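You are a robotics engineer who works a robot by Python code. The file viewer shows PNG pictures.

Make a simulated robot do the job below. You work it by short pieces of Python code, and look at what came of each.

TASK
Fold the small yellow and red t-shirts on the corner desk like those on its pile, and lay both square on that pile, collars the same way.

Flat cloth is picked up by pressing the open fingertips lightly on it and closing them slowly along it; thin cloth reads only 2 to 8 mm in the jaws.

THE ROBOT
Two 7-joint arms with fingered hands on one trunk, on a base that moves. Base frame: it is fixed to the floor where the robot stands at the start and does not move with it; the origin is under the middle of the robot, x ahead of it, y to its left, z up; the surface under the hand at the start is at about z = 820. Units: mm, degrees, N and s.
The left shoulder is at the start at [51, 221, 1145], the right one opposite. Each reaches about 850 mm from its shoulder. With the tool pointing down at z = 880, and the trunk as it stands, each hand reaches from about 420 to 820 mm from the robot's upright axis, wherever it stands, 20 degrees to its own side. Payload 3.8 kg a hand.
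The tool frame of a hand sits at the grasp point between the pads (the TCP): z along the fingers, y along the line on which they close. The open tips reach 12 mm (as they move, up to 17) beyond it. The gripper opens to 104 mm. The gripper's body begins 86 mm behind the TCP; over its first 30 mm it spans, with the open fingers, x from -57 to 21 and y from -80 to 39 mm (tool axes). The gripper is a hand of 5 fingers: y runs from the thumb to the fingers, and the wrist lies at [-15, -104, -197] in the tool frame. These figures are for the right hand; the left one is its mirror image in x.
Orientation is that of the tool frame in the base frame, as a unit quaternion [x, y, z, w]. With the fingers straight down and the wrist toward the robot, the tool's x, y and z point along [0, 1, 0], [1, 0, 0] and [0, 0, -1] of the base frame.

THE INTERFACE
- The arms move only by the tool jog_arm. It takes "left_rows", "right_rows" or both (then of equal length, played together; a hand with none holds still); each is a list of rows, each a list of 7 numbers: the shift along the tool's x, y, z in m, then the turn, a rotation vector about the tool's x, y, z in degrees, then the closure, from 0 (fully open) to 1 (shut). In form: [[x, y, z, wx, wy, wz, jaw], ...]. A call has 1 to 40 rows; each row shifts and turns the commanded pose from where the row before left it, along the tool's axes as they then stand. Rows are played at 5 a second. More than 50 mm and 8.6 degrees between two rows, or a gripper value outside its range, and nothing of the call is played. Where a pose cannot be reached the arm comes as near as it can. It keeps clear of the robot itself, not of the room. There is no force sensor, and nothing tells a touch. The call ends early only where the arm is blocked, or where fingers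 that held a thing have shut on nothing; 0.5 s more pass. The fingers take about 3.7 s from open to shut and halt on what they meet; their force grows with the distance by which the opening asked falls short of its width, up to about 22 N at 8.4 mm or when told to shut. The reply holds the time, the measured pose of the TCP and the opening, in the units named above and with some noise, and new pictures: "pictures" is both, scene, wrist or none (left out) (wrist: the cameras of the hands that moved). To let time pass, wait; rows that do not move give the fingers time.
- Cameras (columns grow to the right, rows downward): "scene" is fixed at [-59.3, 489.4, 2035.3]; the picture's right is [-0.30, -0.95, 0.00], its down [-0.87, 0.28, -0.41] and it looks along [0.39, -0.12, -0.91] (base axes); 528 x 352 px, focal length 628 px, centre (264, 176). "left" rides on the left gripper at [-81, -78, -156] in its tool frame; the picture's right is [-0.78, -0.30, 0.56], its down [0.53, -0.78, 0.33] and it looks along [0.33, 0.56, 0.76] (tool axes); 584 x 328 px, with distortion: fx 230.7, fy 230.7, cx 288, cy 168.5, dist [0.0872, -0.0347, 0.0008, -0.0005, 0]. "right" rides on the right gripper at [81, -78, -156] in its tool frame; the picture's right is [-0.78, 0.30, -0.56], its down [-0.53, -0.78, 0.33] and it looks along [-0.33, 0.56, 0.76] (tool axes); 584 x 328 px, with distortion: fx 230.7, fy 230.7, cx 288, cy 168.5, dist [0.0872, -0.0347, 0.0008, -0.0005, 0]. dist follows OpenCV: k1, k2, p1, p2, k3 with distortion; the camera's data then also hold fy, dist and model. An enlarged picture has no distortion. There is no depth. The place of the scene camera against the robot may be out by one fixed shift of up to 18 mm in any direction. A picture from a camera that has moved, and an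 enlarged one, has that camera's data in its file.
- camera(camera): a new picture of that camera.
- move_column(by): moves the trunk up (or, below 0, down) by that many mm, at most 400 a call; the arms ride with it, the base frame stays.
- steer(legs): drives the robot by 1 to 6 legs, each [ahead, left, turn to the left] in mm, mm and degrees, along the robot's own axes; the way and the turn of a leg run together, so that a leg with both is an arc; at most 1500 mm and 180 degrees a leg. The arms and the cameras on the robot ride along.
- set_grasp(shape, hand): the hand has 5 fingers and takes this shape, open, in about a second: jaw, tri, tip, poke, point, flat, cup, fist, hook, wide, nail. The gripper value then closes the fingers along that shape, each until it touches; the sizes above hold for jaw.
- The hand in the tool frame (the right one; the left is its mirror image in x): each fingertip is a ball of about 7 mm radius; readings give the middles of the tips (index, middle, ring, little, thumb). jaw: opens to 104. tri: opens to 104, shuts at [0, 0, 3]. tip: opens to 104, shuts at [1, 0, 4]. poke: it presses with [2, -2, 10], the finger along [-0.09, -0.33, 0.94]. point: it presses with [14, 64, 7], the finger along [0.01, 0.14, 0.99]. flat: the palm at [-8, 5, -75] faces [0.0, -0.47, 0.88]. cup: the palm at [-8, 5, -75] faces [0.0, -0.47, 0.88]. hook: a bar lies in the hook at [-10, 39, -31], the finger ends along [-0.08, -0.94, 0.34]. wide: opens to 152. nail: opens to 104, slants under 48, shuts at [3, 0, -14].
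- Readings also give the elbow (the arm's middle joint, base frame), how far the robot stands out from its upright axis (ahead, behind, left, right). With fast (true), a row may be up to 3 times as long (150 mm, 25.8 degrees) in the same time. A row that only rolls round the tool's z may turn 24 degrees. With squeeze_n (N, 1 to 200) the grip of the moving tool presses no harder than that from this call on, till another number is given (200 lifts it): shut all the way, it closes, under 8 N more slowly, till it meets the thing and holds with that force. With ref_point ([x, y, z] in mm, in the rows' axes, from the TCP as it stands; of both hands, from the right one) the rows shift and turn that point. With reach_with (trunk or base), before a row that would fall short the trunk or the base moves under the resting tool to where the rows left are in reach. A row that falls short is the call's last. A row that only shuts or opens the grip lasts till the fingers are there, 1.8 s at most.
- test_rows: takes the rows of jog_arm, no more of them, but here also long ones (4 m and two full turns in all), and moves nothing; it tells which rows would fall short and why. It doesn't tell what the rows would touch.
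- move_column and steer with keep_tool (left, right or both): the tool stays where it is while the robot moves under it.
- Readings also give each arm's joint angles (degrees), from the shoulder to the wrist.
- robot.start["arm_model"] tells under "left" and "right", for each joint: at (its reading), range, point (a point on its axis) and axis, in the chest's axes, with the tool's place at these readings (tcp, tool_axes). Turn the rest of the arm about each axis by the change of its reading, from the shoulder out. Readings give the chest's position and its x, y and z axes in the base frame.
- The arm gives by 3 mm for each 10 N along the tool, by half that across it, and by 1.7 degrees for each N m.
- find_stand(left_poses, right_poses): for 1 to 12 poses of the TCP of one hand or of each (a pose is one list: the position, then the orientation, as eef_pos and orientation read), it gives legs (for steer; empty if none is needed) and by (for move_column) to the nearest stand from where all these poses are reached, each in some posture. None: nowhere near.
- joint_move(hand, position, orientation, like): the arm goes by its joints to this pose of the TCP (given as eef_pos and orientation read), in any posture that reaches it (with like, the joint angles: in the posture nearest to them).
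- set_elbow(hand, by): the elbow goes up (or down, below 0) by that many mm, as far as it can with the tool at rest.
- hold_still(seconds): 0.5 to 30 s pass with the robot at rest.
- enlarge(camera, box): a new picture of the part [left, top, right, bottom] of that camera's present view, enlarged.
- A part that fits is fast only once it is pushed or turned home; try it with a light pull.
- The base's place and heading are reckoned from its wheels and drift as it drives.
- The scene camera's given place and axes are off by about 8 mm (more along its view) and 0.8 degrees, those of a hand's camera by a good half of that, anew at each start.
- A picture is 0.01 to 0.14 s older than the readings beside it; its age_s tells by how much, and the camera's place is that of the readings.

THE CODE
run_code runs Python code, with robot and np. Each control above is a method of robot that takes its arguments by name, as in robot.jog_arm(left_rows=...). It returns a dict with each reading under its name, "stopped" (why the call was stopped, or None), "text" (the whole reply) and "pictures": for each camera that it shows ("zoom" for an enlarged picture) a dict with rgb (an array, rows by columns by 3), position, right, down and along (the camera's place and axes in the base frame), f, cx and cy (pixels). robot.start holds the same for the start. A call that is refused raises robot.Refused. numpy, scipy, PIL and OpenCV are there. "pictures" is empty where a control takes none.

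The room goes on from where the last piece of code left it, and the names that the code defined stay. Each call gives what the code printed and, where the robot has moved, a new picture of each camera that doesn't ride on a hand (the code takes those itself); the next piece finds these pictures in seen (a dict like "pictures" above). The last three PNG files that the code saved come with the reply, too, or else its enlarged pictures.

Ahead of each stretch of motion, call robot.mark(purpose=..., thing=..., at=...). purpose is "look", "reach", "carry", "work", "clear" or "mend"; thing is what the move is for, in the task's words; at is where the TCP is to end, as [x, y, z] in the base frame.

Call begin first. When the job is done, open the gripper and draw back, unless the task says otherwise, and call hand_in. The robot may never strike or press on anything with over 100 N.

Request:
begin()

```text
The code runs in /workdir/runs/start0.
time: 0.0
left_eef_pos: [387.7, 450.6, 1093.0]
left_orientation: [0.709, 0.705, -0.004, 0.001]
left_width: 103.6
left_shape: jaw
left_fingertips: [[-5.0, 58.1, 3.3], [10.2, 58.7, 4.0], [27.7, 59.6, 0.4], [42.9, 57.3, -18.4], [0.1, -58.7, 1.3]]
left_joint angles: [-6.4, 69.5, 55.4, 118.6, 80.4, -97.7, 11.4]
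left_elbow: [46.9, 503.2, 1064.1]
right_eef_pos: [553.2, 32.6, 1052.5]
right_orientation: [0.708, 0.706, -0.002, 0.002]
right_width: 103.6
right_shape: jaw
right_fingertips: [[6.1, 58.4, 2.6], [-10.7, 59.5, 4.5], [-27.6, 59.7, -0.9], [-43.5, 57.3, -18.6], [0.9, -59.0, 1.7]]
right_joint angles: [97.4, 16.1, -72.0, 91.4, -126.3, 95.9, -112.6]
right_elbow: [339.0, -275.1, 1149.9]
trunk travel left (down, up): [-224.0, 233.0]
robot x, y, heading: [2.6, -0.5, -0.1]
stands out: [630.0, 330.0, 570.0, 340.0]
chest position: [11.6, 0.2, 1151.1]
chest axes: [[0.9897, -0.0001, -0.1428], [0.0001, 1.0, -0.0001], [0.1428, 0.0001, 0.9897]]
at 0 s; pictures: scene
```

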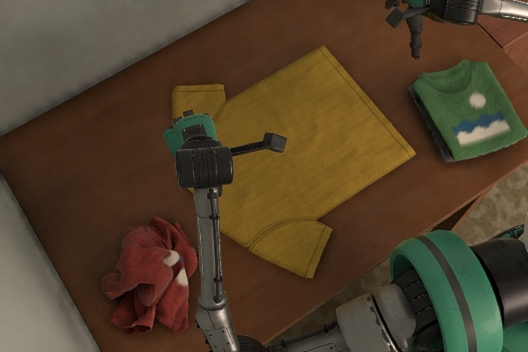

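```python
import json, os
from PIL import Image
print({k:(v if k not in('pictures','arm_model') else '...') for k,v in robot.start.items()})
print(robot.start['arm_model'])
p=robot.start['pictures']['scene']
print({k:v for k,v in p.items() if k!='rgb'})
def save(pic,name,s=1):
    im=Image.fromarray(np.array(pic['rgb'] if isinstance(pic,dict) else pic).astype(np.uint8))
    if s!=1: im=im.resize((int(im.width*s),int(im.height*s)),Image.LANCZOS)
    im.save(name)
r=robot.camera(camera='left'); L0=r['pictures']['left']; save(L0,'l.png',2)
r=robot.camera(camera='right'); R0=r['pictures']['right']; save(R0,'r.png',2)
save(p,'s.png',2.5)
print({k:v for k,v in L0.items() if k!='rgb'})
```

```text
{'stopped': None, 'text': 'time: 0.0\nleft_eef_pos: [387.7, 450.6, 1093.0]\nleft_orientation: [0.709, 0.705, -0.004, 0.001]\nleft_width: 103.6\nleft_shape: jaw\nleft_fingertips: [[-5.0, 58.1, 3.3], [10.2, 58.7, 4.0], [27.7, 59.6, 0.4], [42.9, 57.3, -18.4], [0.1, -58.7, 1.3]]\nleft_joint angles: [-6.4, 69.5, 55.4, 118.6, 80.4, -97.7, 11.4]\nleft_elbow: [46.9, 503.2, 1064.1]\nright_eef_pos: [553.2, 32.6, 1052.5]\nright_orientation: [0.708, 0.706, -0.002, 0.002]\nright_width: 103.6\nright_shape: jaw\nright_fingertips: [[6.1, 58.4, 2.6], [-10.7, 59.5, 4.5], [-27.6, 59.7, -0.9], [-43.5, 57.3, -18.6], [0.9, -59.0, 1.7]]\nright_joint angles: [97.4, 16.1, -72.0, 91.4, -126.3, 95.9, -112.6]\nright_elbow: [339.0, -275.1, 1149.9]\ntrunk travel left (down, up): [-224.0, 233.0]\nrobot x, y, heading: [2.6, -0.5, -0.1]\nstands out: [630.0, 330.0, 570.0, 340.0]\nchest position: [11.6, 0.2, 1151.1]\nchest axes: [[0.9897, -0.0001, -0.1428], [0.0001, 1.0, -0.0001], [0.1428, 0.0001, 0.9897]]', 'time': 0.0, 'left_eef_pos': [387.7, 450.6, 1093.0], 'left_orientation': [0.709, 0.705, -0.004, 0.001], 'left_width':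 103.6, 'left_shape': 'jaw', 'left_fingertips': [[-5.0, 58.1, 3.3], [10.2, 58.7, 4.0], [27.7, 59.6, 0.4], [42.9, 57.3, -18.4], [0.1, -58.7, 1.3]], 'left_joint angles': [-6.4, 69.5, 55.4, 118.6, 80.4, -97.7, 11.4], 'left_elbow': [46.9, 503.2, 1064.1], 'right_eef_pos': [553.2, 32.6, 1052.5], 'right_orientation': [0.708, 0.706, -0.002, 0.002], 'right_width': 103.6, 'right_shape': 'jaw', 'right_fingertips': [[6.1, 58.4, 2.6], [-10.7, 59.5, 4.5], [-27.6, 59.7, -0.9], [-43.5, 57.3, -18.6], [0.9, -59.0, 1.7]], 'right_joint angles': [97.4, 16.1, -72.0, 91.4, -126.3, 95.9, -112.6], 'right_elbow': [339.0, -275.1, 1149.9], 'trunk travel left (down, up)': [-224.0, 233.0], 'robot x, y, heading': [2.6, -0.5, -0.1], 'stands out': [630.0, 330.0, 570.0, 340.0], 'chest position': [11.6, 0.2, 1151.1], 'chest axes': [[0.9897, -0.0001, -0.1428], [0.0001, 1.0, -0.0001], [0.1428, 0.0001, 0.9897]], 'pictures': '...', 'arm_model': '...'}
{'left': {'at': [-6.37, 69.5, 55.37, 118.56, 80.38, -97.74, 11.42], 'range': [[-66.0, 170.0], [-23.0, 147.0], [-147.0, 147.0], [2.0, 144.0], [-164.0, 164.0], [-115.0, 115.0], [-172.0, 172.0]], 'point': [[39.7, 151.9, 0.2], [39.7, 221.0, 0.3], [36.3, 303.0, -30.2], [47.6, 503.0, -80.5], [117.7, 511.0, 2.6], [249.1, 467.6, 177.5], [288.1, 467.1, 138.6]], 'axis': [[0.0, -1.0, -0.0001], [0.9939, 0.0, -0.1107], [0.0388, -0.9367, 0.3479], [0.7589, -0.1989, -0.6201], [-0.5895, 0.1947, -0.7839], [-0.146, -0.9802, -0.1337], [-0.7078, 0.0091, 0.7064]], 'slides': [False, False, False, False, False, False, False], 'tcp': [380.1, 450.5, -3.1], 'tool_axes': [[0.0063, 1.0, -0.0065], [0.9901, -0.0053, 0.1401], [0.1401, -0.0074, -0.9901]]}, 'right': {'at': [97.36, 16.08, -72.0, 91.39, -126.33, 95.91, -112.55], 'range': [[-66.0, 170.0], [-23.0, 147.0], [-147.0, 147.0], [2.0, 144.0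], [-164.0, 164.0], [-115.0, 115.0], [-172.0, 172.0]], 'point': [[39.7, -152.2, 0.2], [39.7, -221.2, 0.2], [123.2, -245.5, 11.0], [324.5, -275.1, 46.3], [373.7, -186.0, 85.5], [418.0, 19.2, 160.8], [457.0, 18.8, 122.0]], 'axis': [[0.0, -1.0, -0.0001], [0.1283, 0.0001, -0.9917], [0.9529, -0.277, 0.1233], [-0.2069, -0.297, 0.9322], [0.1984, 0.9203, 0.3372], [-0.6492, 0.3812, -0.6582], [0.7099, -0.0068, -0.7042]], 'slides': [False, False, False, False, False, False, False], 'tcp': [549.6, 32.6, -19.6], 'tool_axes': [[0.0031, 1.0, -0.0066], [0.9897, -0.0021, 0.1432], [0.1431, -0.007, -0.9897]]}}
{'position': array([ -59.3,  489.4, 2035.3]), 'right': array([-0.3034, -0.9529,  0.    ]), 'down': array([-0.8701,  0.277 , -0.4076]), 'along': array([ 0.3884, -0.1237, -0.9131]), 'f': 628.1, 'cx': 264.0, 'cy': 176.0, 'age_s': 0.099}
{'position': array([ 310.4,  370.7, 1249. ]), 'right': array([-0.3015, -0.7778, -0.5514]), 'down': array([-0.7744,  0.5371, -0.3342]), 'along': array([ 0.5562,  0.3263, -0.7643]), 'f': 230.7, 'cx': 288.0, 'cy': 168.5, 'fy': 230.7, 'dist': array([ 0.0872, -0.0347,  0.0008, -0.0005,  0.    ]), 'model': 'radial', 'age_s': 0.108}
at 0 s; pictures: l.png, r.png, s.png
```

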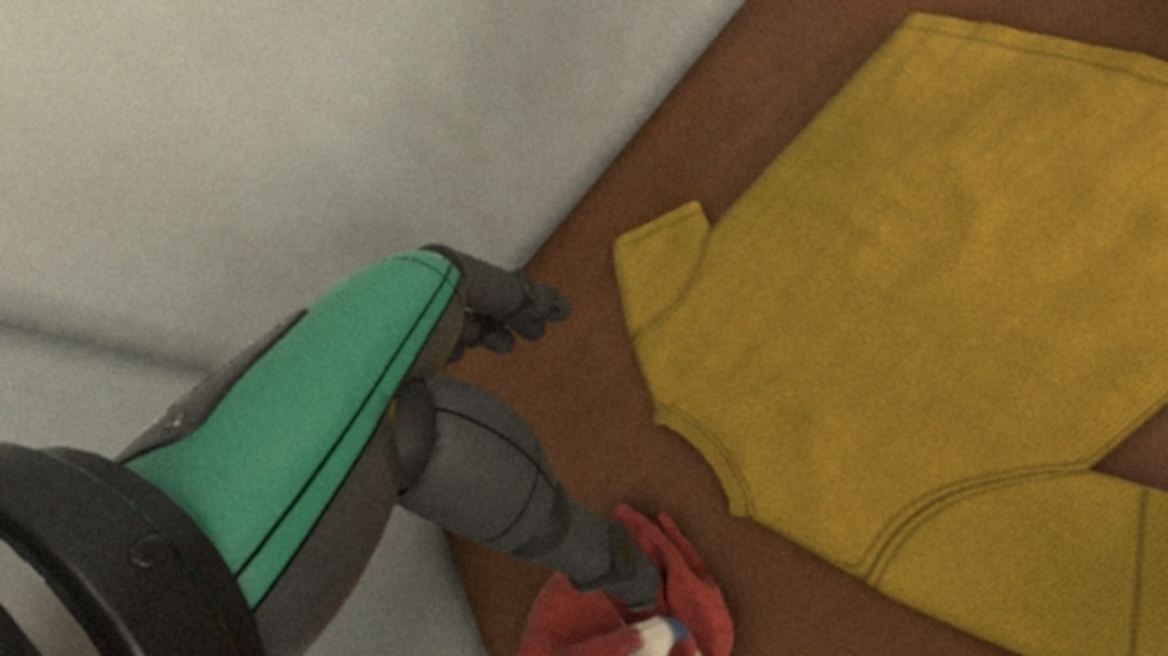

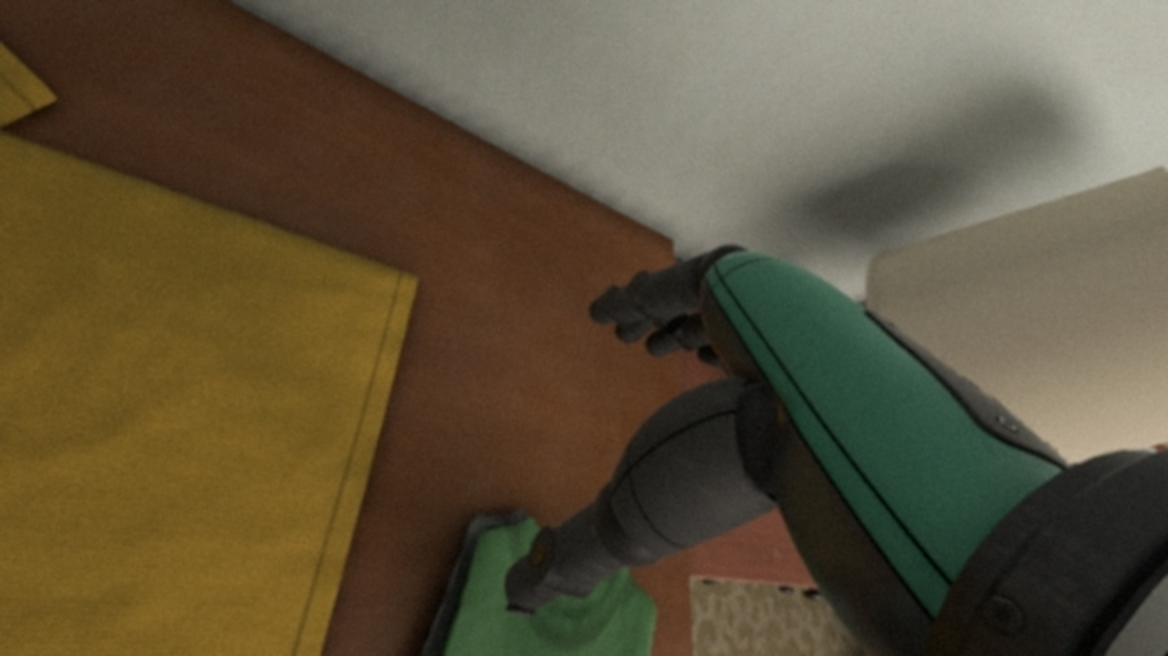

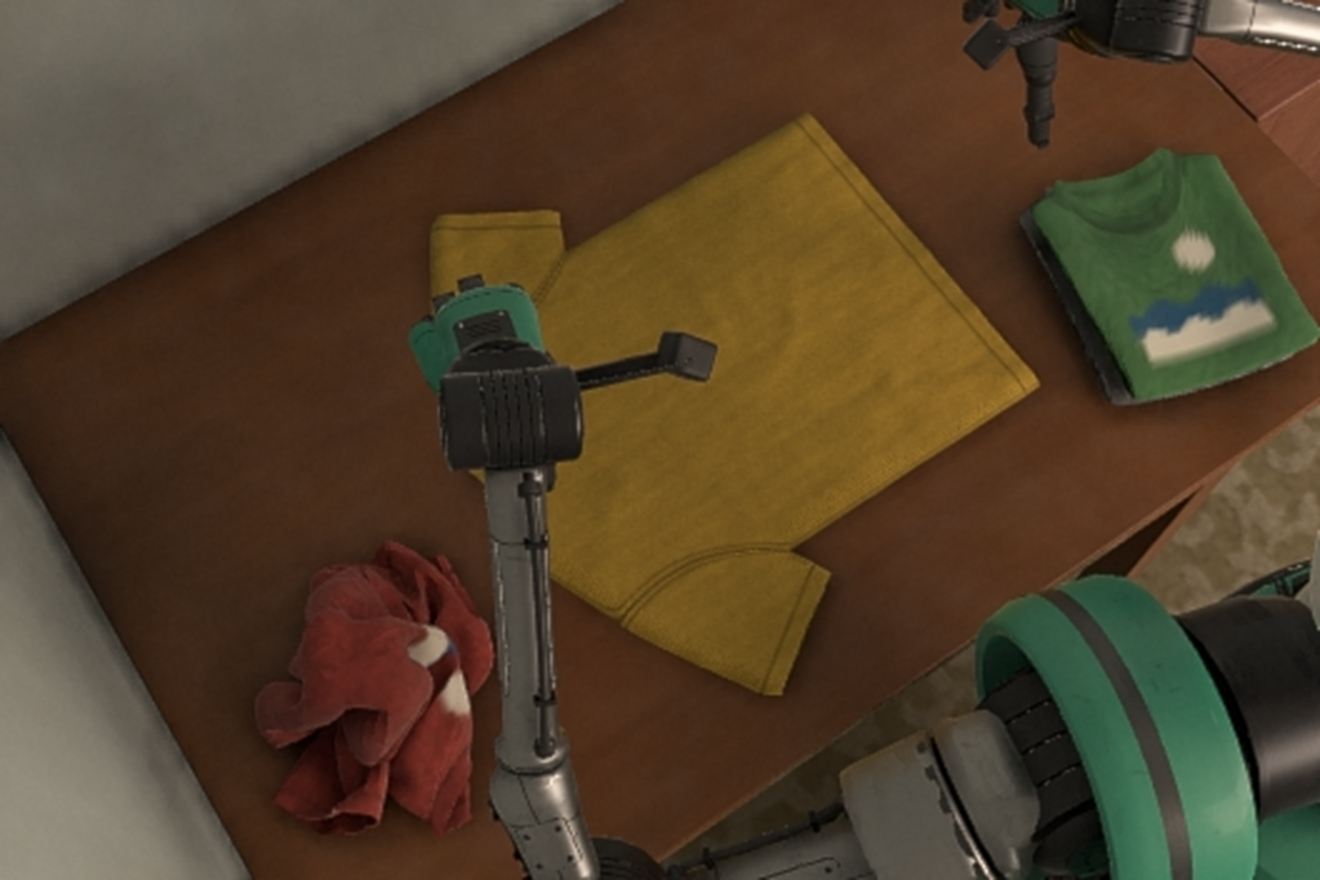

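```python
import cv2
def ray(pic,u,v):
    x=(u-pic['cx'])/pic['f']; y=(v-pic['cy'])/pic.get('fy',pic['f'])
    if pic.get('dist') is not None:
        K=np.array([[pic['f'],0,pic['cx']],[0,pic.get('fy',pic['f']),pic['cy']],[0,0,1]])
        x,y=cv2.undistortPoints(np.array([[[u,v]]],float),K,np.array(pic['dist'],float))[0,0]
    d=np.array(pic['along'])+x*np.array(pic['right'])+y*np.array(pic['down'])
    return np.array(pic['position'],float),d/np.linalg.norm(d)
def hit(pic,u,v,z=820):
    o,d=ray(pic,u,v); return o+d*(z-o[2])/d[2]
def proj(pic,P):
    P=np.array(P,float)-np.array(pic['position']); 
    zz=P@np.array(pic['along']); x=P@np.array(pic['right'])/zz; y=P@np.array(pic['down'])/zz
    if pic.get('dist') is not None:
        k1,k2,p1,p2,k3=pic['dist']; r2=x*x+y*y; rad=1+k1*r2+k2*r2*r2+k3*r2**3
        x,y=x*rad+2*p1*x*y+p2*(r2+2*x*x), y*rad+p1*(r2+2*y*y)+2*p2*x*y
        bad=(r2>3.0)|(zz<=0); x=np.where(bad,1e3,x)
    return np.stack([pic['cx']+pic['f']*x, pic['cy']+pic.get('fy',pic['f'])*y],-1)
def ortho(pic,x0,x1,y0,y1,z=820,s=1.2,name=None,grid=50,pts=None):
    # top view: up = +x, left = +y
    H=int((x1-x0)*s); W=int((y1-y0)*s)
    X=x1-(np.arange(H)+.5)/s; Y=y1-(np.arange(W)+.5)/s
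    XX,YY=np.meshgrid(X,Y,indexing='ij')
    uv=proj(pic,np.stack([XX,YY,np.full_like(XX,z)],-1)).astype(np.float32)
    im=cv2.remap(np.array(pic['rgb']).astype(np.uint8),uv[...,0]-0.0,uv[...,1]-0.0,cv2.INTER_CUBIC)
    im=np.clip(255*(im/255.)**0.8,0,255).astype(np.uint8).copy()
    if grid:
        ov=im.copy()
        for x in range(int(np.ceil(x0/grid)*grid),int(x1)+1,grid):
            r=int((x1-x)*s); cv2.line(ov,(0,r),(W,r),(255,255,255),1); cv2.putText(im,str(x),(2,r-2),0,0.4,(0,255,255),1);cv2.putText(ov,str(x),(2,r-2),0,0.4,(0,255,255),1)
        for y in range(int(np.ceil(y0/grid)*grid),int(y1)+1,grid):
            c=int((y1-y)*s); cv2.line(ov,(c,0),(c,H),(255,255,255),1); cv2.putText(im,str(y),(c+2,12),0,0.4,(0,255,255),1);cv2.putText(ov,str(y),(c+2,12),0,0.4,(0,255,255),1)
        im=cv2.addWeighted(im,0.78,ov,0.22,0)
    if pts is not None:
        for q in pts: cv2.circle(im,(int((y1-q[1])*s),int((x1-q[0])*s)),4,(0,0,255),-1)
    if name: Image.fromarray(im).save(name)
    return im
S0=p
ortho(S0,0,900,-200,1000,name='o.png',s=1.1)
z=robot.enlarge(camera='scene',box=[396,45,528,175]); Zp=z['pictures']['zoom']; save(Zp,'zp.png',2); print(Zp['rgb'].shape,{k:v for k,v in Zp.items() if k!='rgb'})
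z=robot.enlarge(camera='scene',box=[85,205,215,345]); Zr=z['pictures']['zoom']; save(Zr,'zr.png',2)
```

```text
(352, 528, 3) {'position': array([ -59.3,  489.4, 2035.3]), 'right': array([-0.3034, -0.9529,  0.    ]), 'down': array([-0.8701,  0.277 , -0.4076]), 'along': array([ 0.3884, -0.1237, -0.9131]), 'f': 1700.7, 'cx': -186.8, 'cy': 354.7, 'age_s': 0.099}
at 0 s; pictures: o.png, zp.png, zr.png
```

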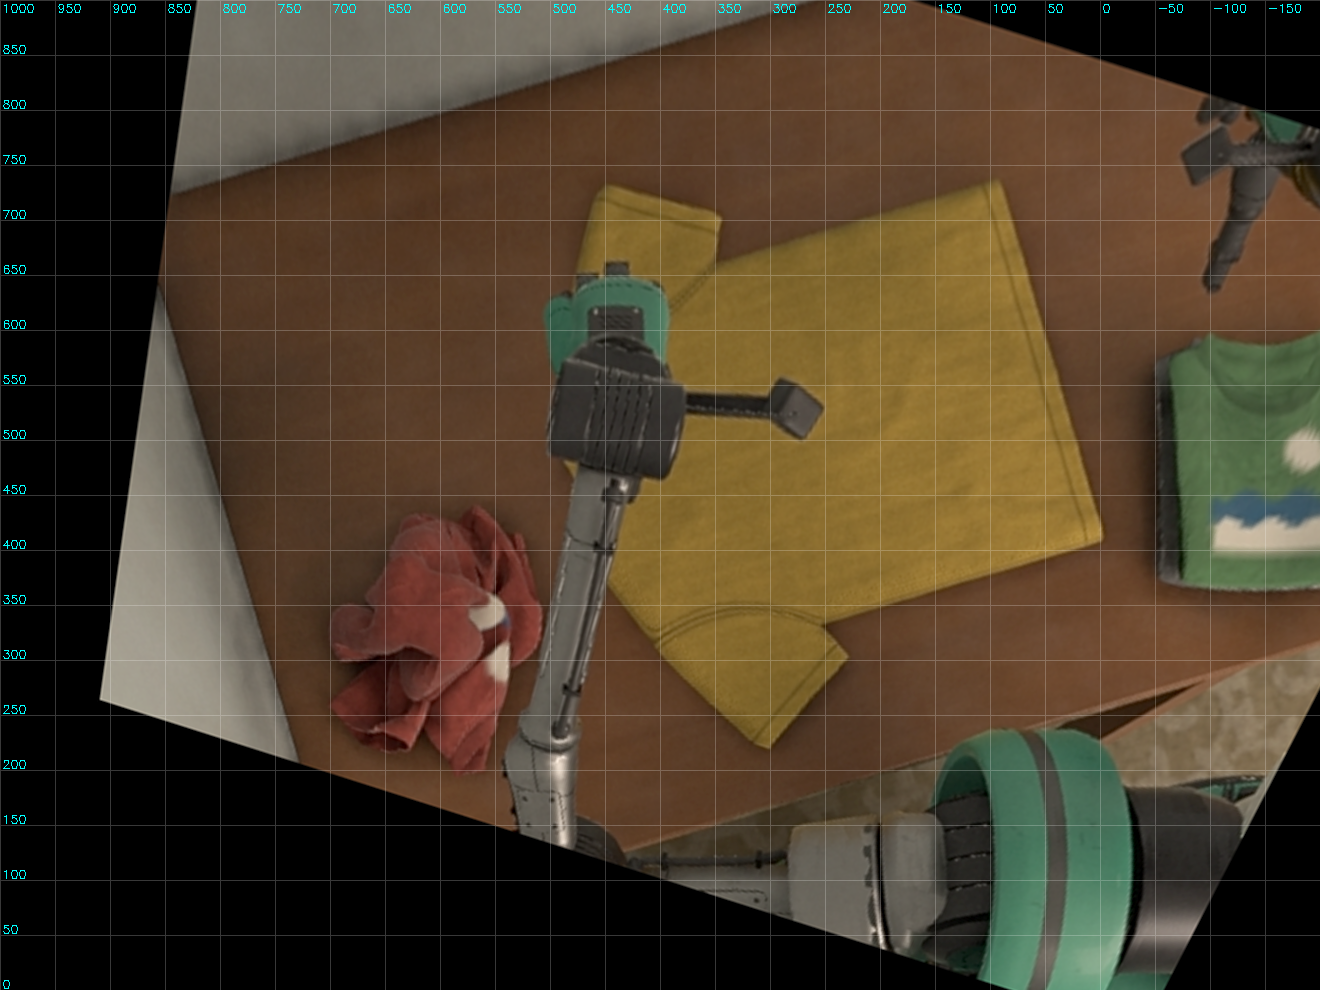

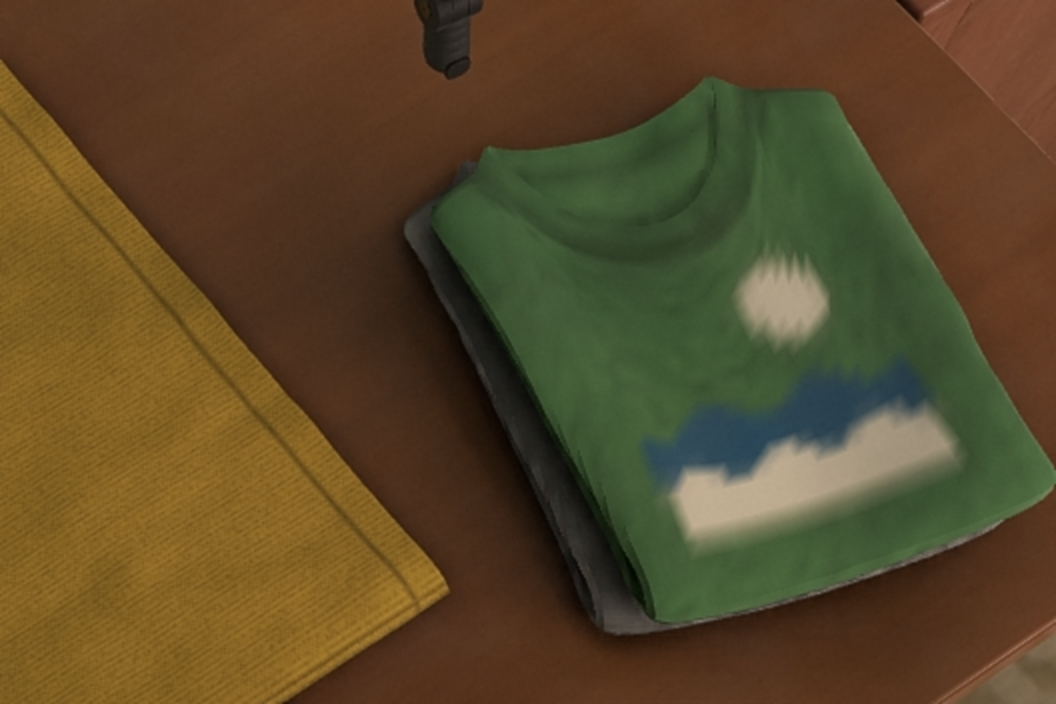

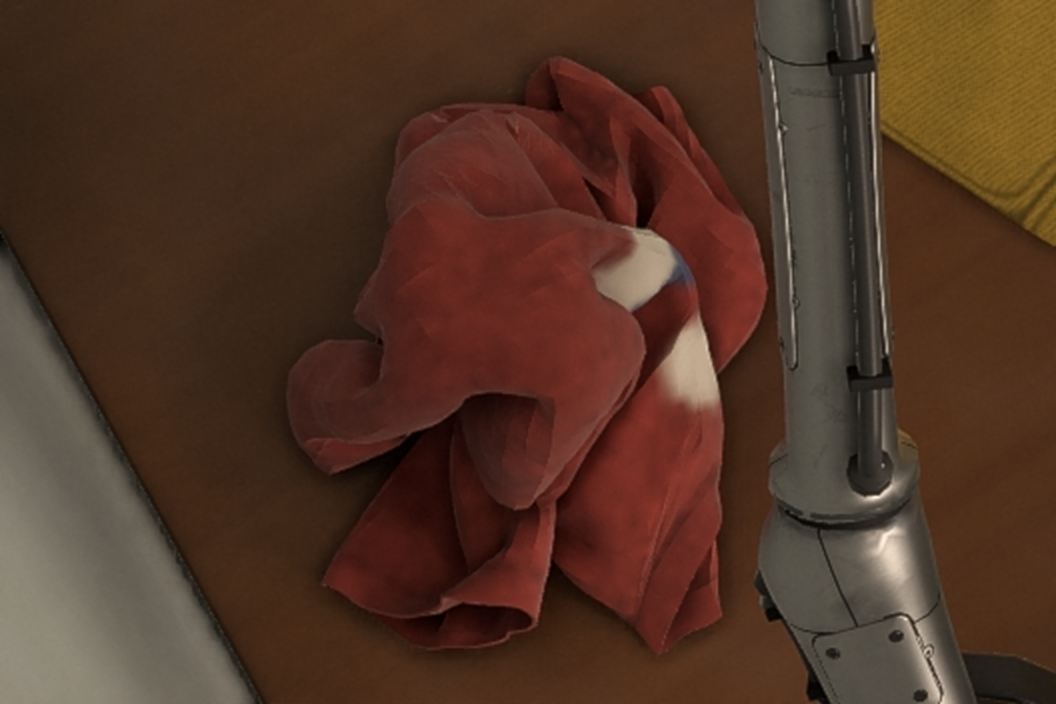

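```python
import time
def mosaic(cam='scene',n=3):
    W,H=(528,352) if cam=='scene' else (584,328)
    tiles=[]
    for j in range(n):
        for i in range(n):
            box=[W*i/n,H*j/n,W*(i+1)/n,H*(j+1)/n]
            tiles.append(robot.enlarge(camera=cam,box=[int(round(b)) for b in box])['pictures']['zoom'])
    return tiles
t0=time.time()
T=mosaic('scene',3); print(time.time()-t0)
for t in T: print(t['rgb'].shape,t['f'],t['cx'],t['cy'])
TL=mosaic('left',2); TR=mosaic('right',2)
for t in TL: print(t['rgb'].shape,t['f'],t['cx'],t['cy'],t.get('dist'))
def ortho_t(tiles,x0,x1,y0,y1,z=820,s=1.2,name=None,grid=50,pts=None,ang=0,gam=0.75):
    if isinstance(tiles,dict): tiles=[tiles]
    H=int((x1-x0)*s); W=int((y1-y0)*s)
    X=x1-(np.arange(H)+.5)/s; Y=y1-(np.arange(W)+.5)/s
    XX,YY=np.meshgrid(X,Y,indexing='ij')
    c,sn=np.cos(np.radians(ang)),np.sin(np.radians(ang))
    P=np.stack([c*XX-sn*YY,sn*XX+c*YY,np.full_like(XX,z)],-1)
    im=np.zeros((H,W,3),np.uint8); best=np.full((H,W),-1.5)
    for t in tiles:
        uv=proj(t,P).astype(np.float32)-0.5; h,w=t['rgb'].shape[:2]
        m=np.minimum(np.minimum(uv[...,0],w-1-uv[...,0]),np.minimum(uv[...,1],h-1-uv[...,1]))
        w_=cv2.remap(np.array(t['rgb']).astype(np.uint8),uv[...,0],uv[...,1],cv2.INTER_CUBIC,borderMode=cv2.BORDER_REPLICATE)
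        k=m>best; im[k]=w_[k]; best[k]=m[k]
    im=np.clip(255*(im/255.)**gam,0,255).astype(np.uint8).copy()
    if grid:
        ov=im.copy()
        for x in range(int(np.ceil(x0/grid)*grid),int(x1)+1,grid):
            r=int((x1-x)*s); cv2.line(ov,(0,r),(W,r),(255,255,255),1)
            for I in(im,ov): cv2.putText(I,str(x),(2,r-2),0,0.42,(0,255,255),1)
        for y in range(int(np.ceil(y0/grid)*grid),int(y1)+1,grid):
            cc=int((y1-y)*s); cv2.line(ov,(cc,0),(cc,H),(255,255,255),1)
            for I in(im,ov): cv2.putText(I,str(y),(cc+2,12),0,0.42,(0,255,255),1)
        im=cv2.addWeighted(im,0.82,ov,0.18,0)
    if pts is not None:
        for q in pts: cv2.circle(im,(int((y1-q[1])*s),int((x1-q[0])*s)),3,(0,0,255),-1)
    if name: Image.fromarray(im).save(name)
    return im
ortho_t(T,150,1000,-450,700,name='o.png',s=1.2,ang=16.5)
ortho_t(TL,150,1000,-450,700,name='ol.png',s=1.2,ang=16.5)
ortho_t(TR,150,1000,-650,500,name='or.png',s=1.2,ang=16.5)
```

```text
2.0166540145874023
(352, 528, 3) 1884.3 792.0 528.0
(352, 528, 3) 1884.3 264.0 528.0
(352, 528, 3) 1884.3 -264.0 528.0
(352, 528, 3) 1873.6 787.5 176.0
(352, 528, 3) 1873.6 264.0 176.0
(352, 528, 3) 1873.6 -259.5 176.0
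(352, 528, 3) 1884.3 792.0 -176.0
(352, 528, 3) 1884.3 264.0 -176.0
(352, 528, 3) 1884.3 -264.0 -176.0
(327, 584, 3) 475.9 573.6 336.3 None
(327, 584, 3) 473.5 -7.3 336.3 None
(327, 584, 3) 475.4 571.8 9.2 None
(327, 584, 3) 475.1 -6.5 9.4 None
at 0 s; pictures: o.png, ol.png, or.png
```

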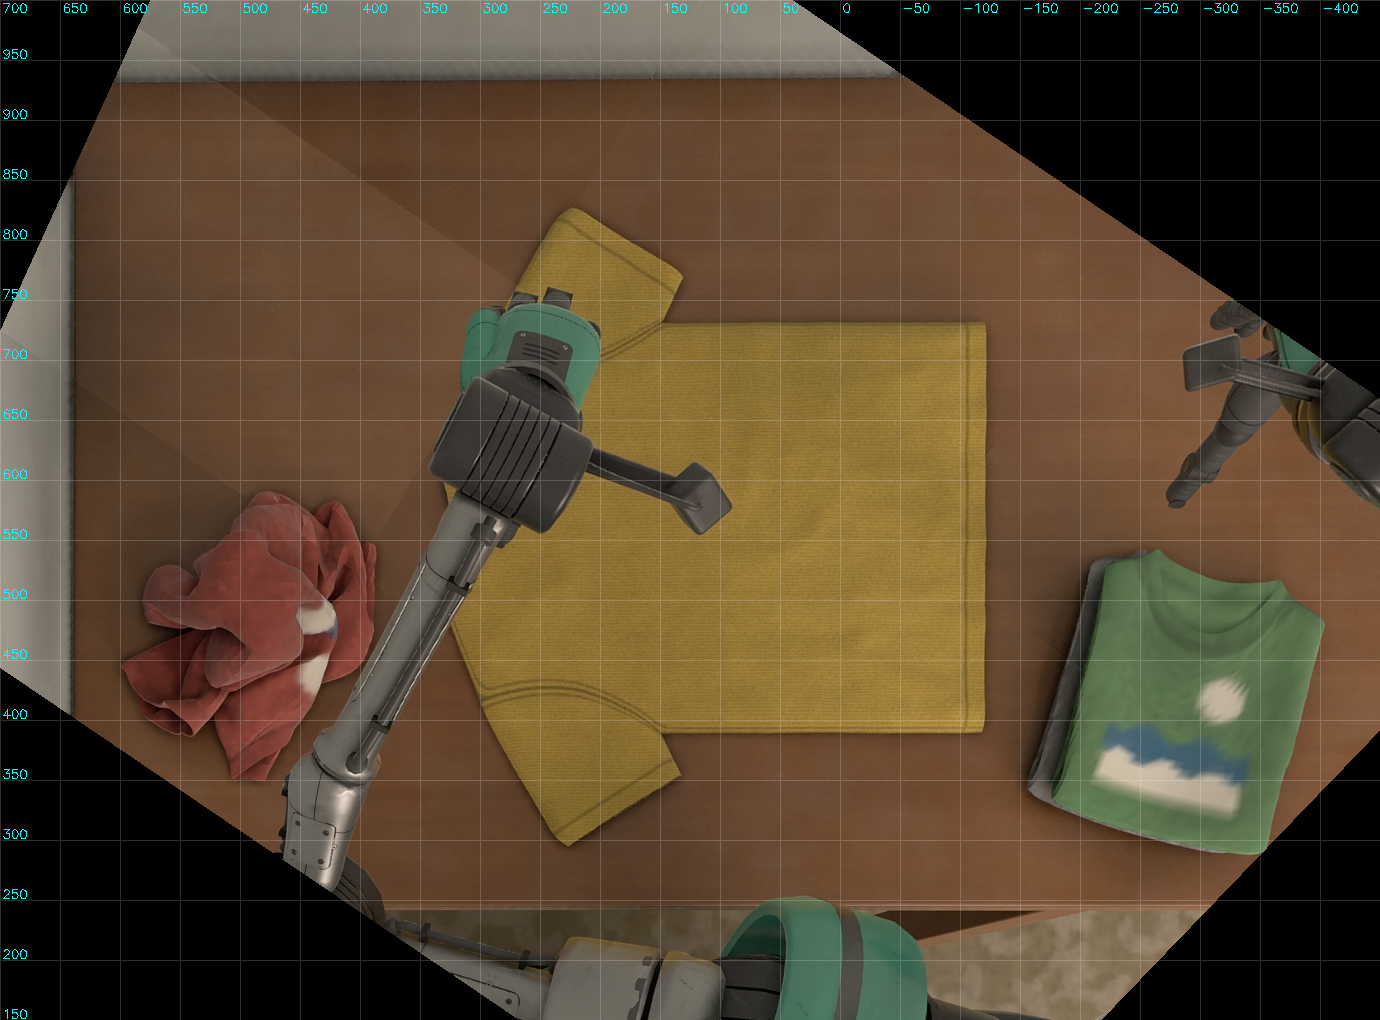

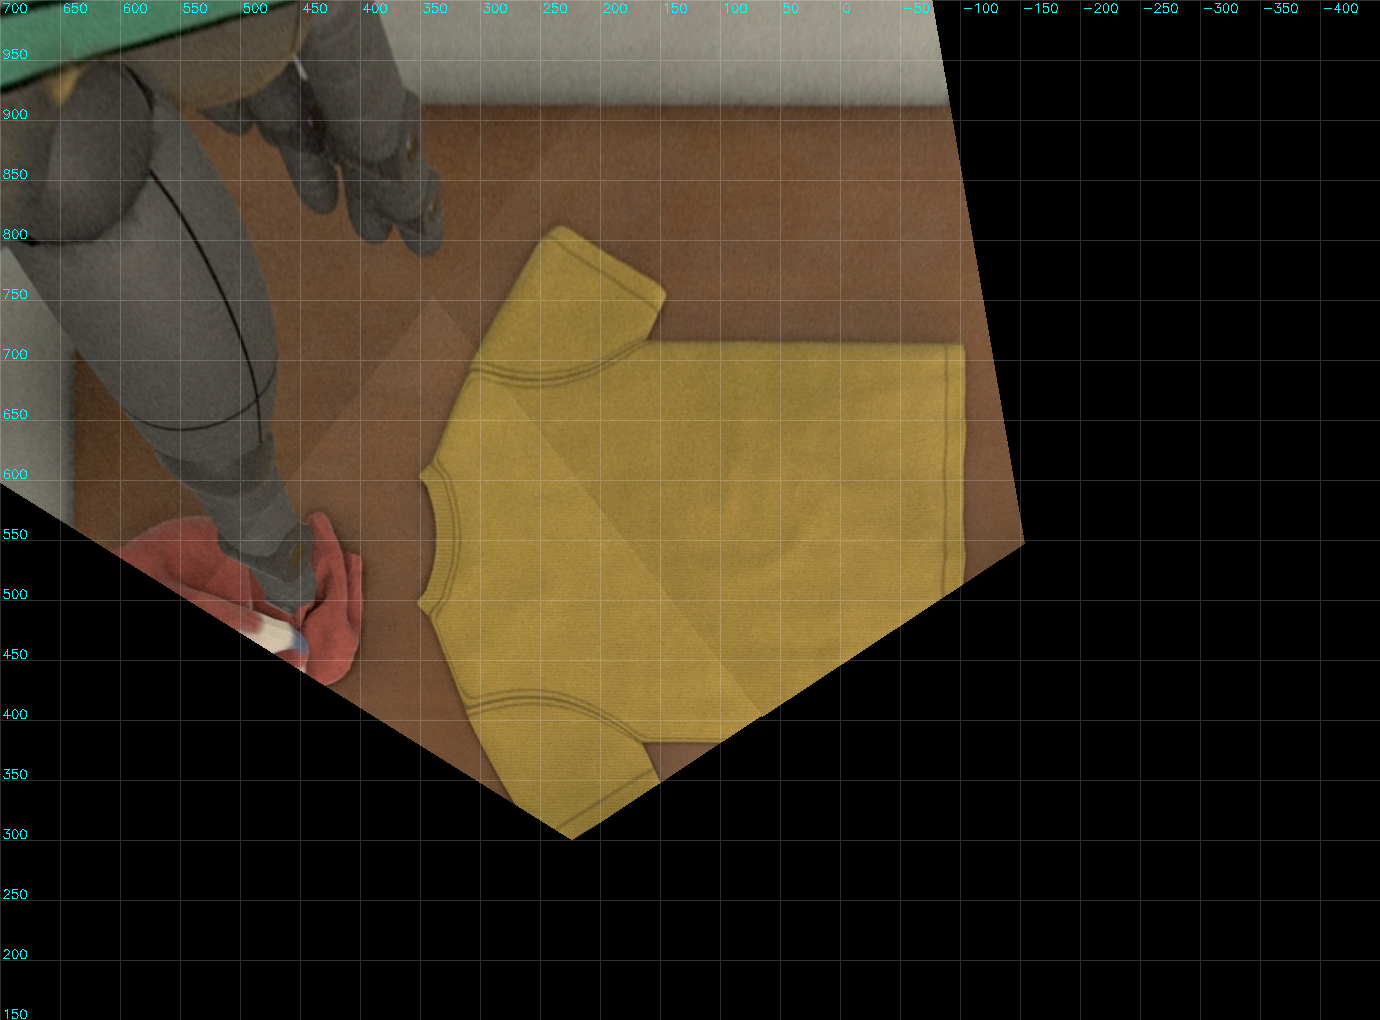

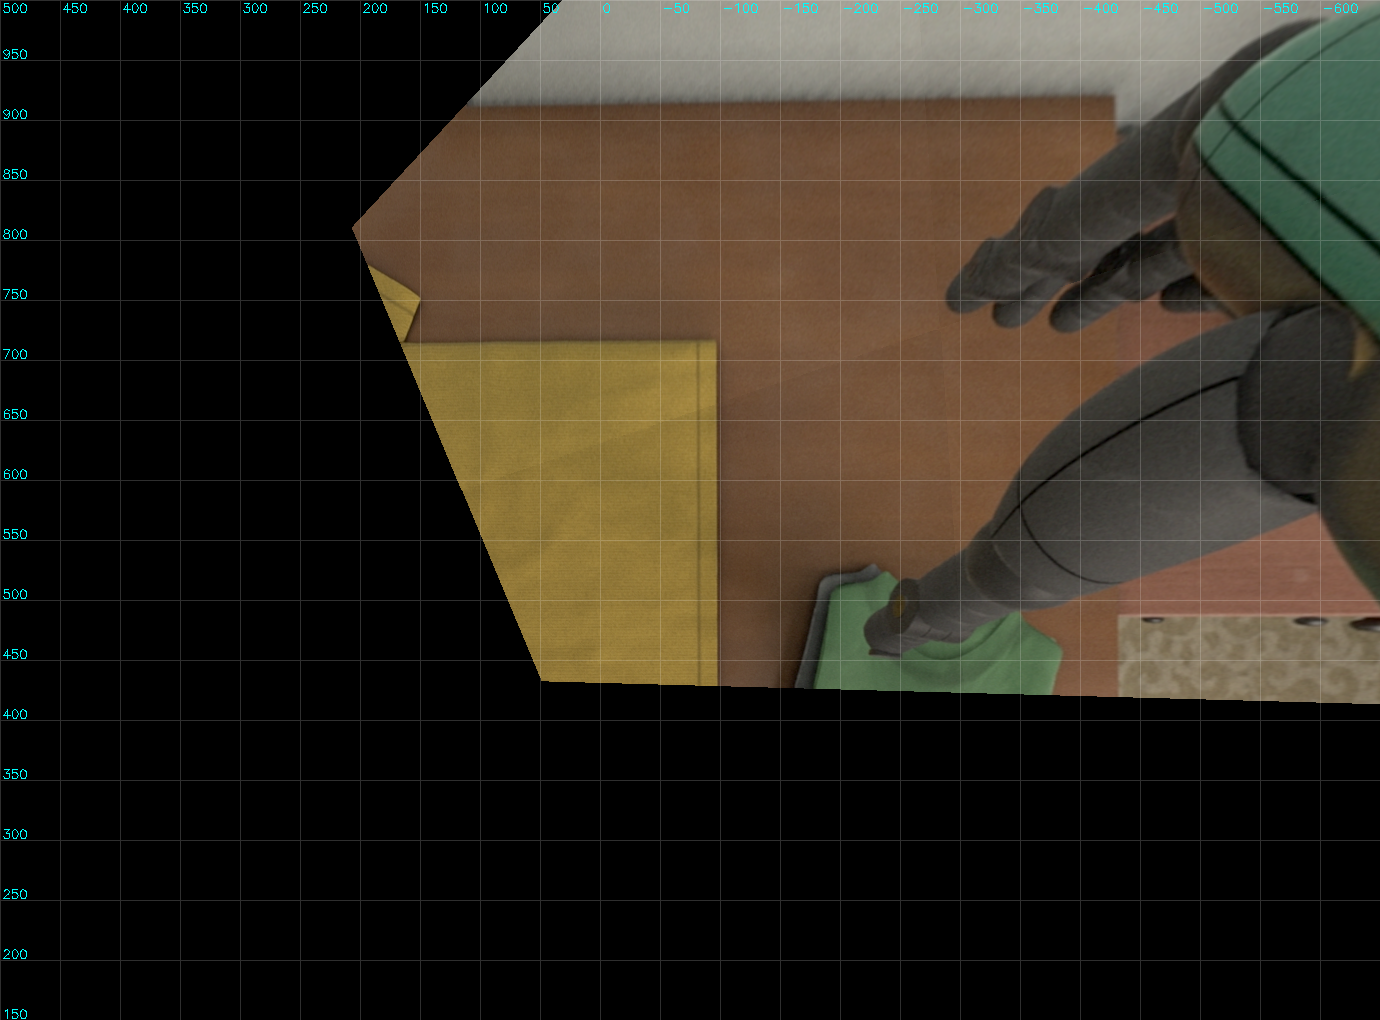

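```python
from scipy.spatial.transform import Rotation as Rot, Slerp
from scipy.optimize import least_squares
ANG=16.5
Rd=Rot.from_euler('z',ANG,degrees=True).as_matrix()
def d2b(p): return Rd@np.array(p,float)
def b2d(p): return Rd.T@np.array(p,float)
st=robot.start
def tips_world(r,h):
    R=Rot.from_quat(r[h+'_orientation']).as_matrix(); return np.array(r[h+'_eef_pos'])+np.array(r[h+'_fingertips'])@R.T
for h in('left','right'): print(h,tips_world(st,h).round(1),proj(S0,tips_world(st,h)).round(1))
z=robot.enlarge(camera='scene',box=[370,0,460,60])['pictures']['zoom']; 
im=np.array(z['rgb']).copy(); im=cv2.resize(im,None,fx=2,fy=2,interpolation=cv2.INTER_CUBIC)
for q in proj(z,tips_world(st,'right')): cv2.circle(im,(int(q[0]*2),int(q[1]*2)),4,(255,0,0),-1)
Image.fromarray(im).save('a.png'); Zth=z
print(proj(z,tips_world(st,'right'))*2)
# fingertips in hand cams
ims=[]
for h,pic in(('left',L0),('right',R0)):
    im=cv2.resize(np.array(pic['rgb']),None,fx=2,fy=2,interpolation=cv2.INTER_CUBIC)
    for q in proj(pic,tips_world(st,h)): cv2.circle(im,(int(q[0]*2),int(q[1]*2)),3,(255,0,0),-1)
    ims.append(im)
Image.fromarray(np.vstack(ims)).save('b.png')
AM=st['arm_model']
def fk_chest(h,q):
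    m=AM[h]; R=np.eye(3); t=np.zeros(3); pts=[]
    for i in range(7):
        a=np.array(m['axis'][i]); a=a/np.linalg.norm(a); pt=np.array(m['point'][i])
        pts.append(R@pt+t)
        Ri=Rot.from_rotvec(a*np.radians(q[i]-m['at'][i])).as_matrix()
        t=R@(pt-Ri@pt)+t; R=R@Ri
    return R@np.array(m['tcp'])+t, R@np.array(m['tool_axes']).T, np.array(pts)
Cp=np.array(st['chest position']); CR=np.array(st['chest axes']).T
for h in('left','right'):
    p_,R_,pts=fk_chest(h,st[h+'_joint angles']); print(Cp+CR@p_, (CR@R_).round(3), (Cp+pts@CR.T).round(0))
```

```text
left [[ 445.8  445.2 1089.5]
 [ 446.4  460.4 1088.7]
 [ 447.5  478.  1092.2]
 [ 445.3  493.3 1110.9]
 [ 329.   451.  1091.9]] [[198.5 137. ]
 [189.7 139.3]
 [179.3 140.6]
 [169.3 139. ]
 [213.8 198.2]]
right [[ 611.6   38.5 1049.9]
 [ 612.7   21.7 1048.1]
 [ 612.8    4.8 1053.6]
 [ 610.4  -11.  1071.3]
 [ 494.2   33.7 1050.8]] [[380.8  17.4]
 [388.5  15.5]
 [397.   11.5]
 [407.    4.4]
 [406.9  65.1]]
[[126.23063876 204.68558932]
 [216.41563223 181.77780873]
 [316.8907031  134.68646967]
 [433.47487624  51.98941254]
 [433.41040854 764.2674712 ]]
[ 387.42640588  450.44745113 1093.79784927] [[ 0.006  1.    -0.002]
 [ 1.    -0.006 -0.007]
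 [-0.007 -0.002 -1.   ]] [[  51.  152. 1146.]
 [  51.  221. 1146.]
 [  43.  303. 1116.]
 [  47.  503. 1065.]
 [ 128.  511. 1137.]
 [ 283.  468. 1291.]
 [ 317.  467. 1247.]]
[ 552.75451683   32.6484093  1053.52432388] [[ 0.001  1.     0.001]
 [ 1.    -0.001 -0.007]
 [-0.007  0.001 -1.   ]] [[  51. -152. 1146.]
 [  51. -221. 1146.]
 [ 135. -245. 1144.]
 [ 339. -275. 1151.]
 [ 394. -186. 1183.]
 [ 448.   19. 1251.]
 [ 481.   19. 1207.]]
at 0 s; pictures: a.png, b.png
```

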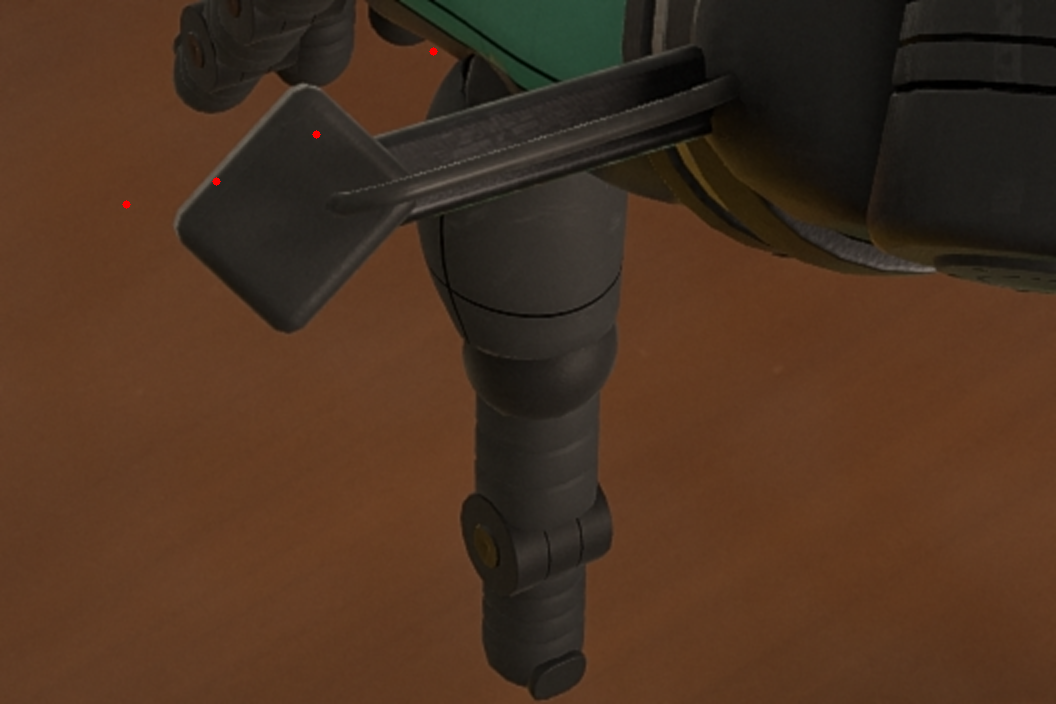

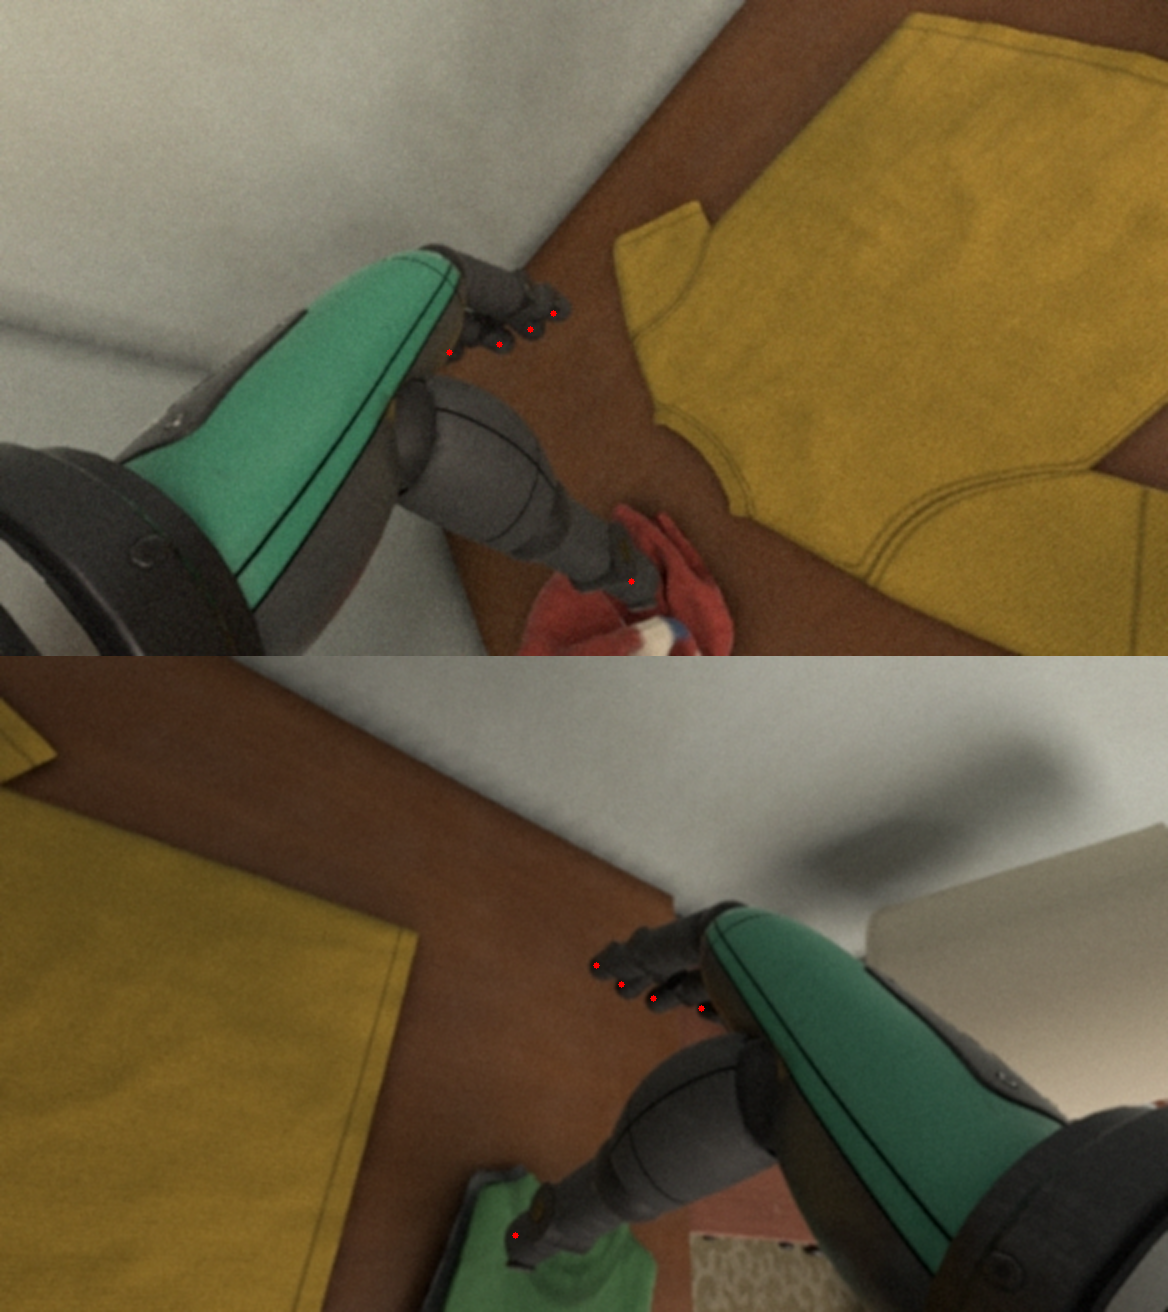

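```python
def px2d(c,r,x1=1000,y1=700,s=1.2): return np.array([x1-r/s,y1-c/s])
def relift(pic,nt,z0,z1):
    o=np.array(pic['position']); P=d2b([nt[0],nt[1],z0]); return o+(P-o)*(z1-o[2])/(z0-o[2])
ZC=824
pairs=[((986,323),(964,346),(716,340)),((683,276),(666,294),(420,298)),((573,208),(561,225),None),((663,323),(647,341),(404,343)),((661,733),(643,742),None),((483,708),(467,713),None)]
P3=[];UV=[]
for a,l,r_ in pairs:
    UV.append(proj(S0,d2b([*px2d(*a),820])))
    q=[relift(L0,px2d(*l),820,ZC)]
    if r_: q.append(relift(R0,px2d(*r_,y1=500),820,ZC))
    P3.append(np.mean(q,0)); print([b2d(x).round(1) for x in q])
tw=tips_world(st,'right')
for i,(u,v) in((4,(533,660)),(0,(210,85)),(1,(315,62))):
    o,d=ray(Zth,u/2,v/2); UV.append(proj(S0,o+d*1000)); P3.append(tw[i])
P3=np.array(P3);UV=np.array(UV)
def corr(pic,x):
    Rm=Rot.from_rotvec(np.radians(x[3:6])).as_matrix(); q=dict(pic)
    q['position']=np.array(pic['position'])+x[:3]
    for k in('right','down','along'): q[k]=Rm@np.array(pic[k])
    return q
def res(x): return np.r_[((proj(corr(S0,x),P3)-UV)/1.2).ravel(),x[:3]/13,x[3:]/0.7]
sol=least_squares(res,np.zeros(6)); XS=sol.x; print(XS.round(2),(proj(corr(S0,XS),P3)-UV).round(1))
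def smos(n=3): return [corr(t,XS) for t in mosaic('scene',n)]
def szoom(box): return corr(robot.enlarge(camera='scene',box=[int(b) for b in box])['pictures']['zoom'],XS)
T0=[corr(t,XS) for t in T]
ortho_t(T0,200,950,-450,700,z=824,name='o.png',s=1.2,ang=ANG)
# IK
def Rtool(yaw,tilt=0,roll=0,frame='desk'):
    # yaw: direction of tool y (thumb->fingers) in desk frame; tilt>0: fingers point forward (along tool y)
    a=yaw+(ANG if frame=='desk' else 0)
    R0_=np.array([[0,1,0],[1,0,0],[0,0,-1.]]).T
    return Rot.from_euler('z',a,degrees=True).as_matrix()@R0_@Rot.from_euler('x',-tilt,degrees=True).as_matrix()@Rot.from_euler('y',roll,degrees=True).as_matrix()
def ik(h,P,R,q0,Cp=Cp,CR=CR,marg=3):
    rg=np.array(AM[h]['range']); Pc=CR.T@(P-Cp); Rc=CR.T@R
    q0=np.clip(np.array(q0,float),rg[:,0]+marg+.01,rg[:,1]-marg-.01)
    def f(q):
        p_,R_,_=fk_chest(h,q); return np.r_[p_-Pc,200*Rot.from_matrix(R_@Rc.T).as_rotvec(),0.01*(q-q0)]
    s=least_squares(f,q0,bounds=(rg[:,0]+marg,rg[:,1]-marg),max_nfev=60)
    return s.x,np.linalg.norm(s.fun[:6])
ql=st['left_joint angles'];qr=st['right_joint angles']
for h,q,pts in(('left',ql,[(770,205),(520,205),(330,205),(580,205)]),('right',qr,[(700,-80),(570,-80),(395,-80),(525,-80)])):
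  for yaw in(-45,-20,0,20,45):
    print(h,yaw,[(lambda a:(a[0].round(0).astype(int).tolist(),round(a[1])))(ik(h,d2b([*pt,832]),Rtool(yaw),q)) for pt in pts])
```

```text
[array([708.8, -99.9, 824. ]), array([714.3, -95.9, 824. ])]
[array([751.7, 146.1, 824. ]), array([749. , 148.2, 824. ])]
[array([808.7, 232.8, 824. ])]
[array([712.9, 161.8, 824. ]), array([711.8, 161.4, 824. ])]
[array([381.9, 165.1, 824. ])]
[array([405.8, 310.4, 824. ])]
[ 15.91  11.43 -24.9   -0.14   0.68  -0.19] [[ 0.6  0.5]
 [ 0.4  0.5]
 [ 0.8 -1.3]
 [ 1.2  0.2]
 [ 0.5  0.9]
 [-0.8 -0.1]
 [-0.7 -0.3]
 [-0.3 -0.1]
 [-1.5 -0.2]]
left -45 [([68, 28, -7, 31, 49, -69, -54], 0), ([-7, 54, 14, 117, 66, -66, -16], 0), ([-7, -10, 46, 141, 46, -112, -54], 35), ([12, 48, 5, 103, 63, -72, -22], 0)]
left -20 [([55, 30, -9, 54, 37, -65, -15], 0), ([-9, 52, 13, 125, 44, -68, 17], 0), ([0, -20, 49, 141, 30, -109, -46], 65), ([8, 48, 4, 112, 44, -71, 11], 0)]
left 0 [([53, 30, -14, 60, 24, -66, 13], 0), ([-5, 48, 7, 128, 27, -78, 40], 0), ([0, -20, 39, 141, 9, -105, -26], 85), ([10, 49, -2, 115, 30, -77, 37], 0)]
left 20 [([54, 26, -14, 60, 8, -72, 36], 0), ([3, 44, -1, 128, 14, -92, 58], 0), ([-7, 42, -9, 141, 8, -112, 66], 85), ([15, 40, -5, 115, 13, -90, 51], 0)]
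left 45 [([61, 20, -17, 49, -7, -81, 60], 0), ([13, 38, -11, 123, 3, -110, 76], 0), ([84, 67, -109, 141, 47, -112, 142], 59), ([24, 35, -13, 110, 2, -106, 72], 0)]
right -45 [([85, -20, -90, 25, -138, 65, -95], 40), ([81, -4, -87, 65, -144, 92, -82], 0), ([76, 13, -92, 110, -145, 112, -60], 0), ([79, 2, -87, 80, -145, 98, -76], 0)]
right -20 [([85, -20, -90, 21, -130, 53, -122], 17), ([80, 6, -87, 77, -144, 78, -101], 0), ([76, 22, -92, 119, -150, 97, -82], 0), ([79, 12, -88, 90, -146, 83, -95], 0)]
right 0 [([86, -20, -90, 15, -114, 44, -152], 9), ([80, 12, -86, 81, -139, 66, -120], 0), ([76, 29, -92, 123, -150, 82, -100], 0), ([79, 18, -87, 94, -142, 70, -114], 0)]
right 20 [([90, -11, -106, 29, -90, 37, -169], 20), ([79, 15, -83, 80, -128, 56, -146], 0), ([77, 35, -91, 123, -143, 67, -121], 0), ([78, 22, -86, 93, -132, 58, -139], 0)]
right 45 [([98, -2, -119, 51, -90, 23, -169], 69), ([103, 13, -117, 79, -90, 28, -169], 19), ([77, 39, -89, 118, -124, 52, -157], 0), ([105, 18, -117, 87, -90, 28, -169], 4)]
at 0 s; pictures: o.png
```

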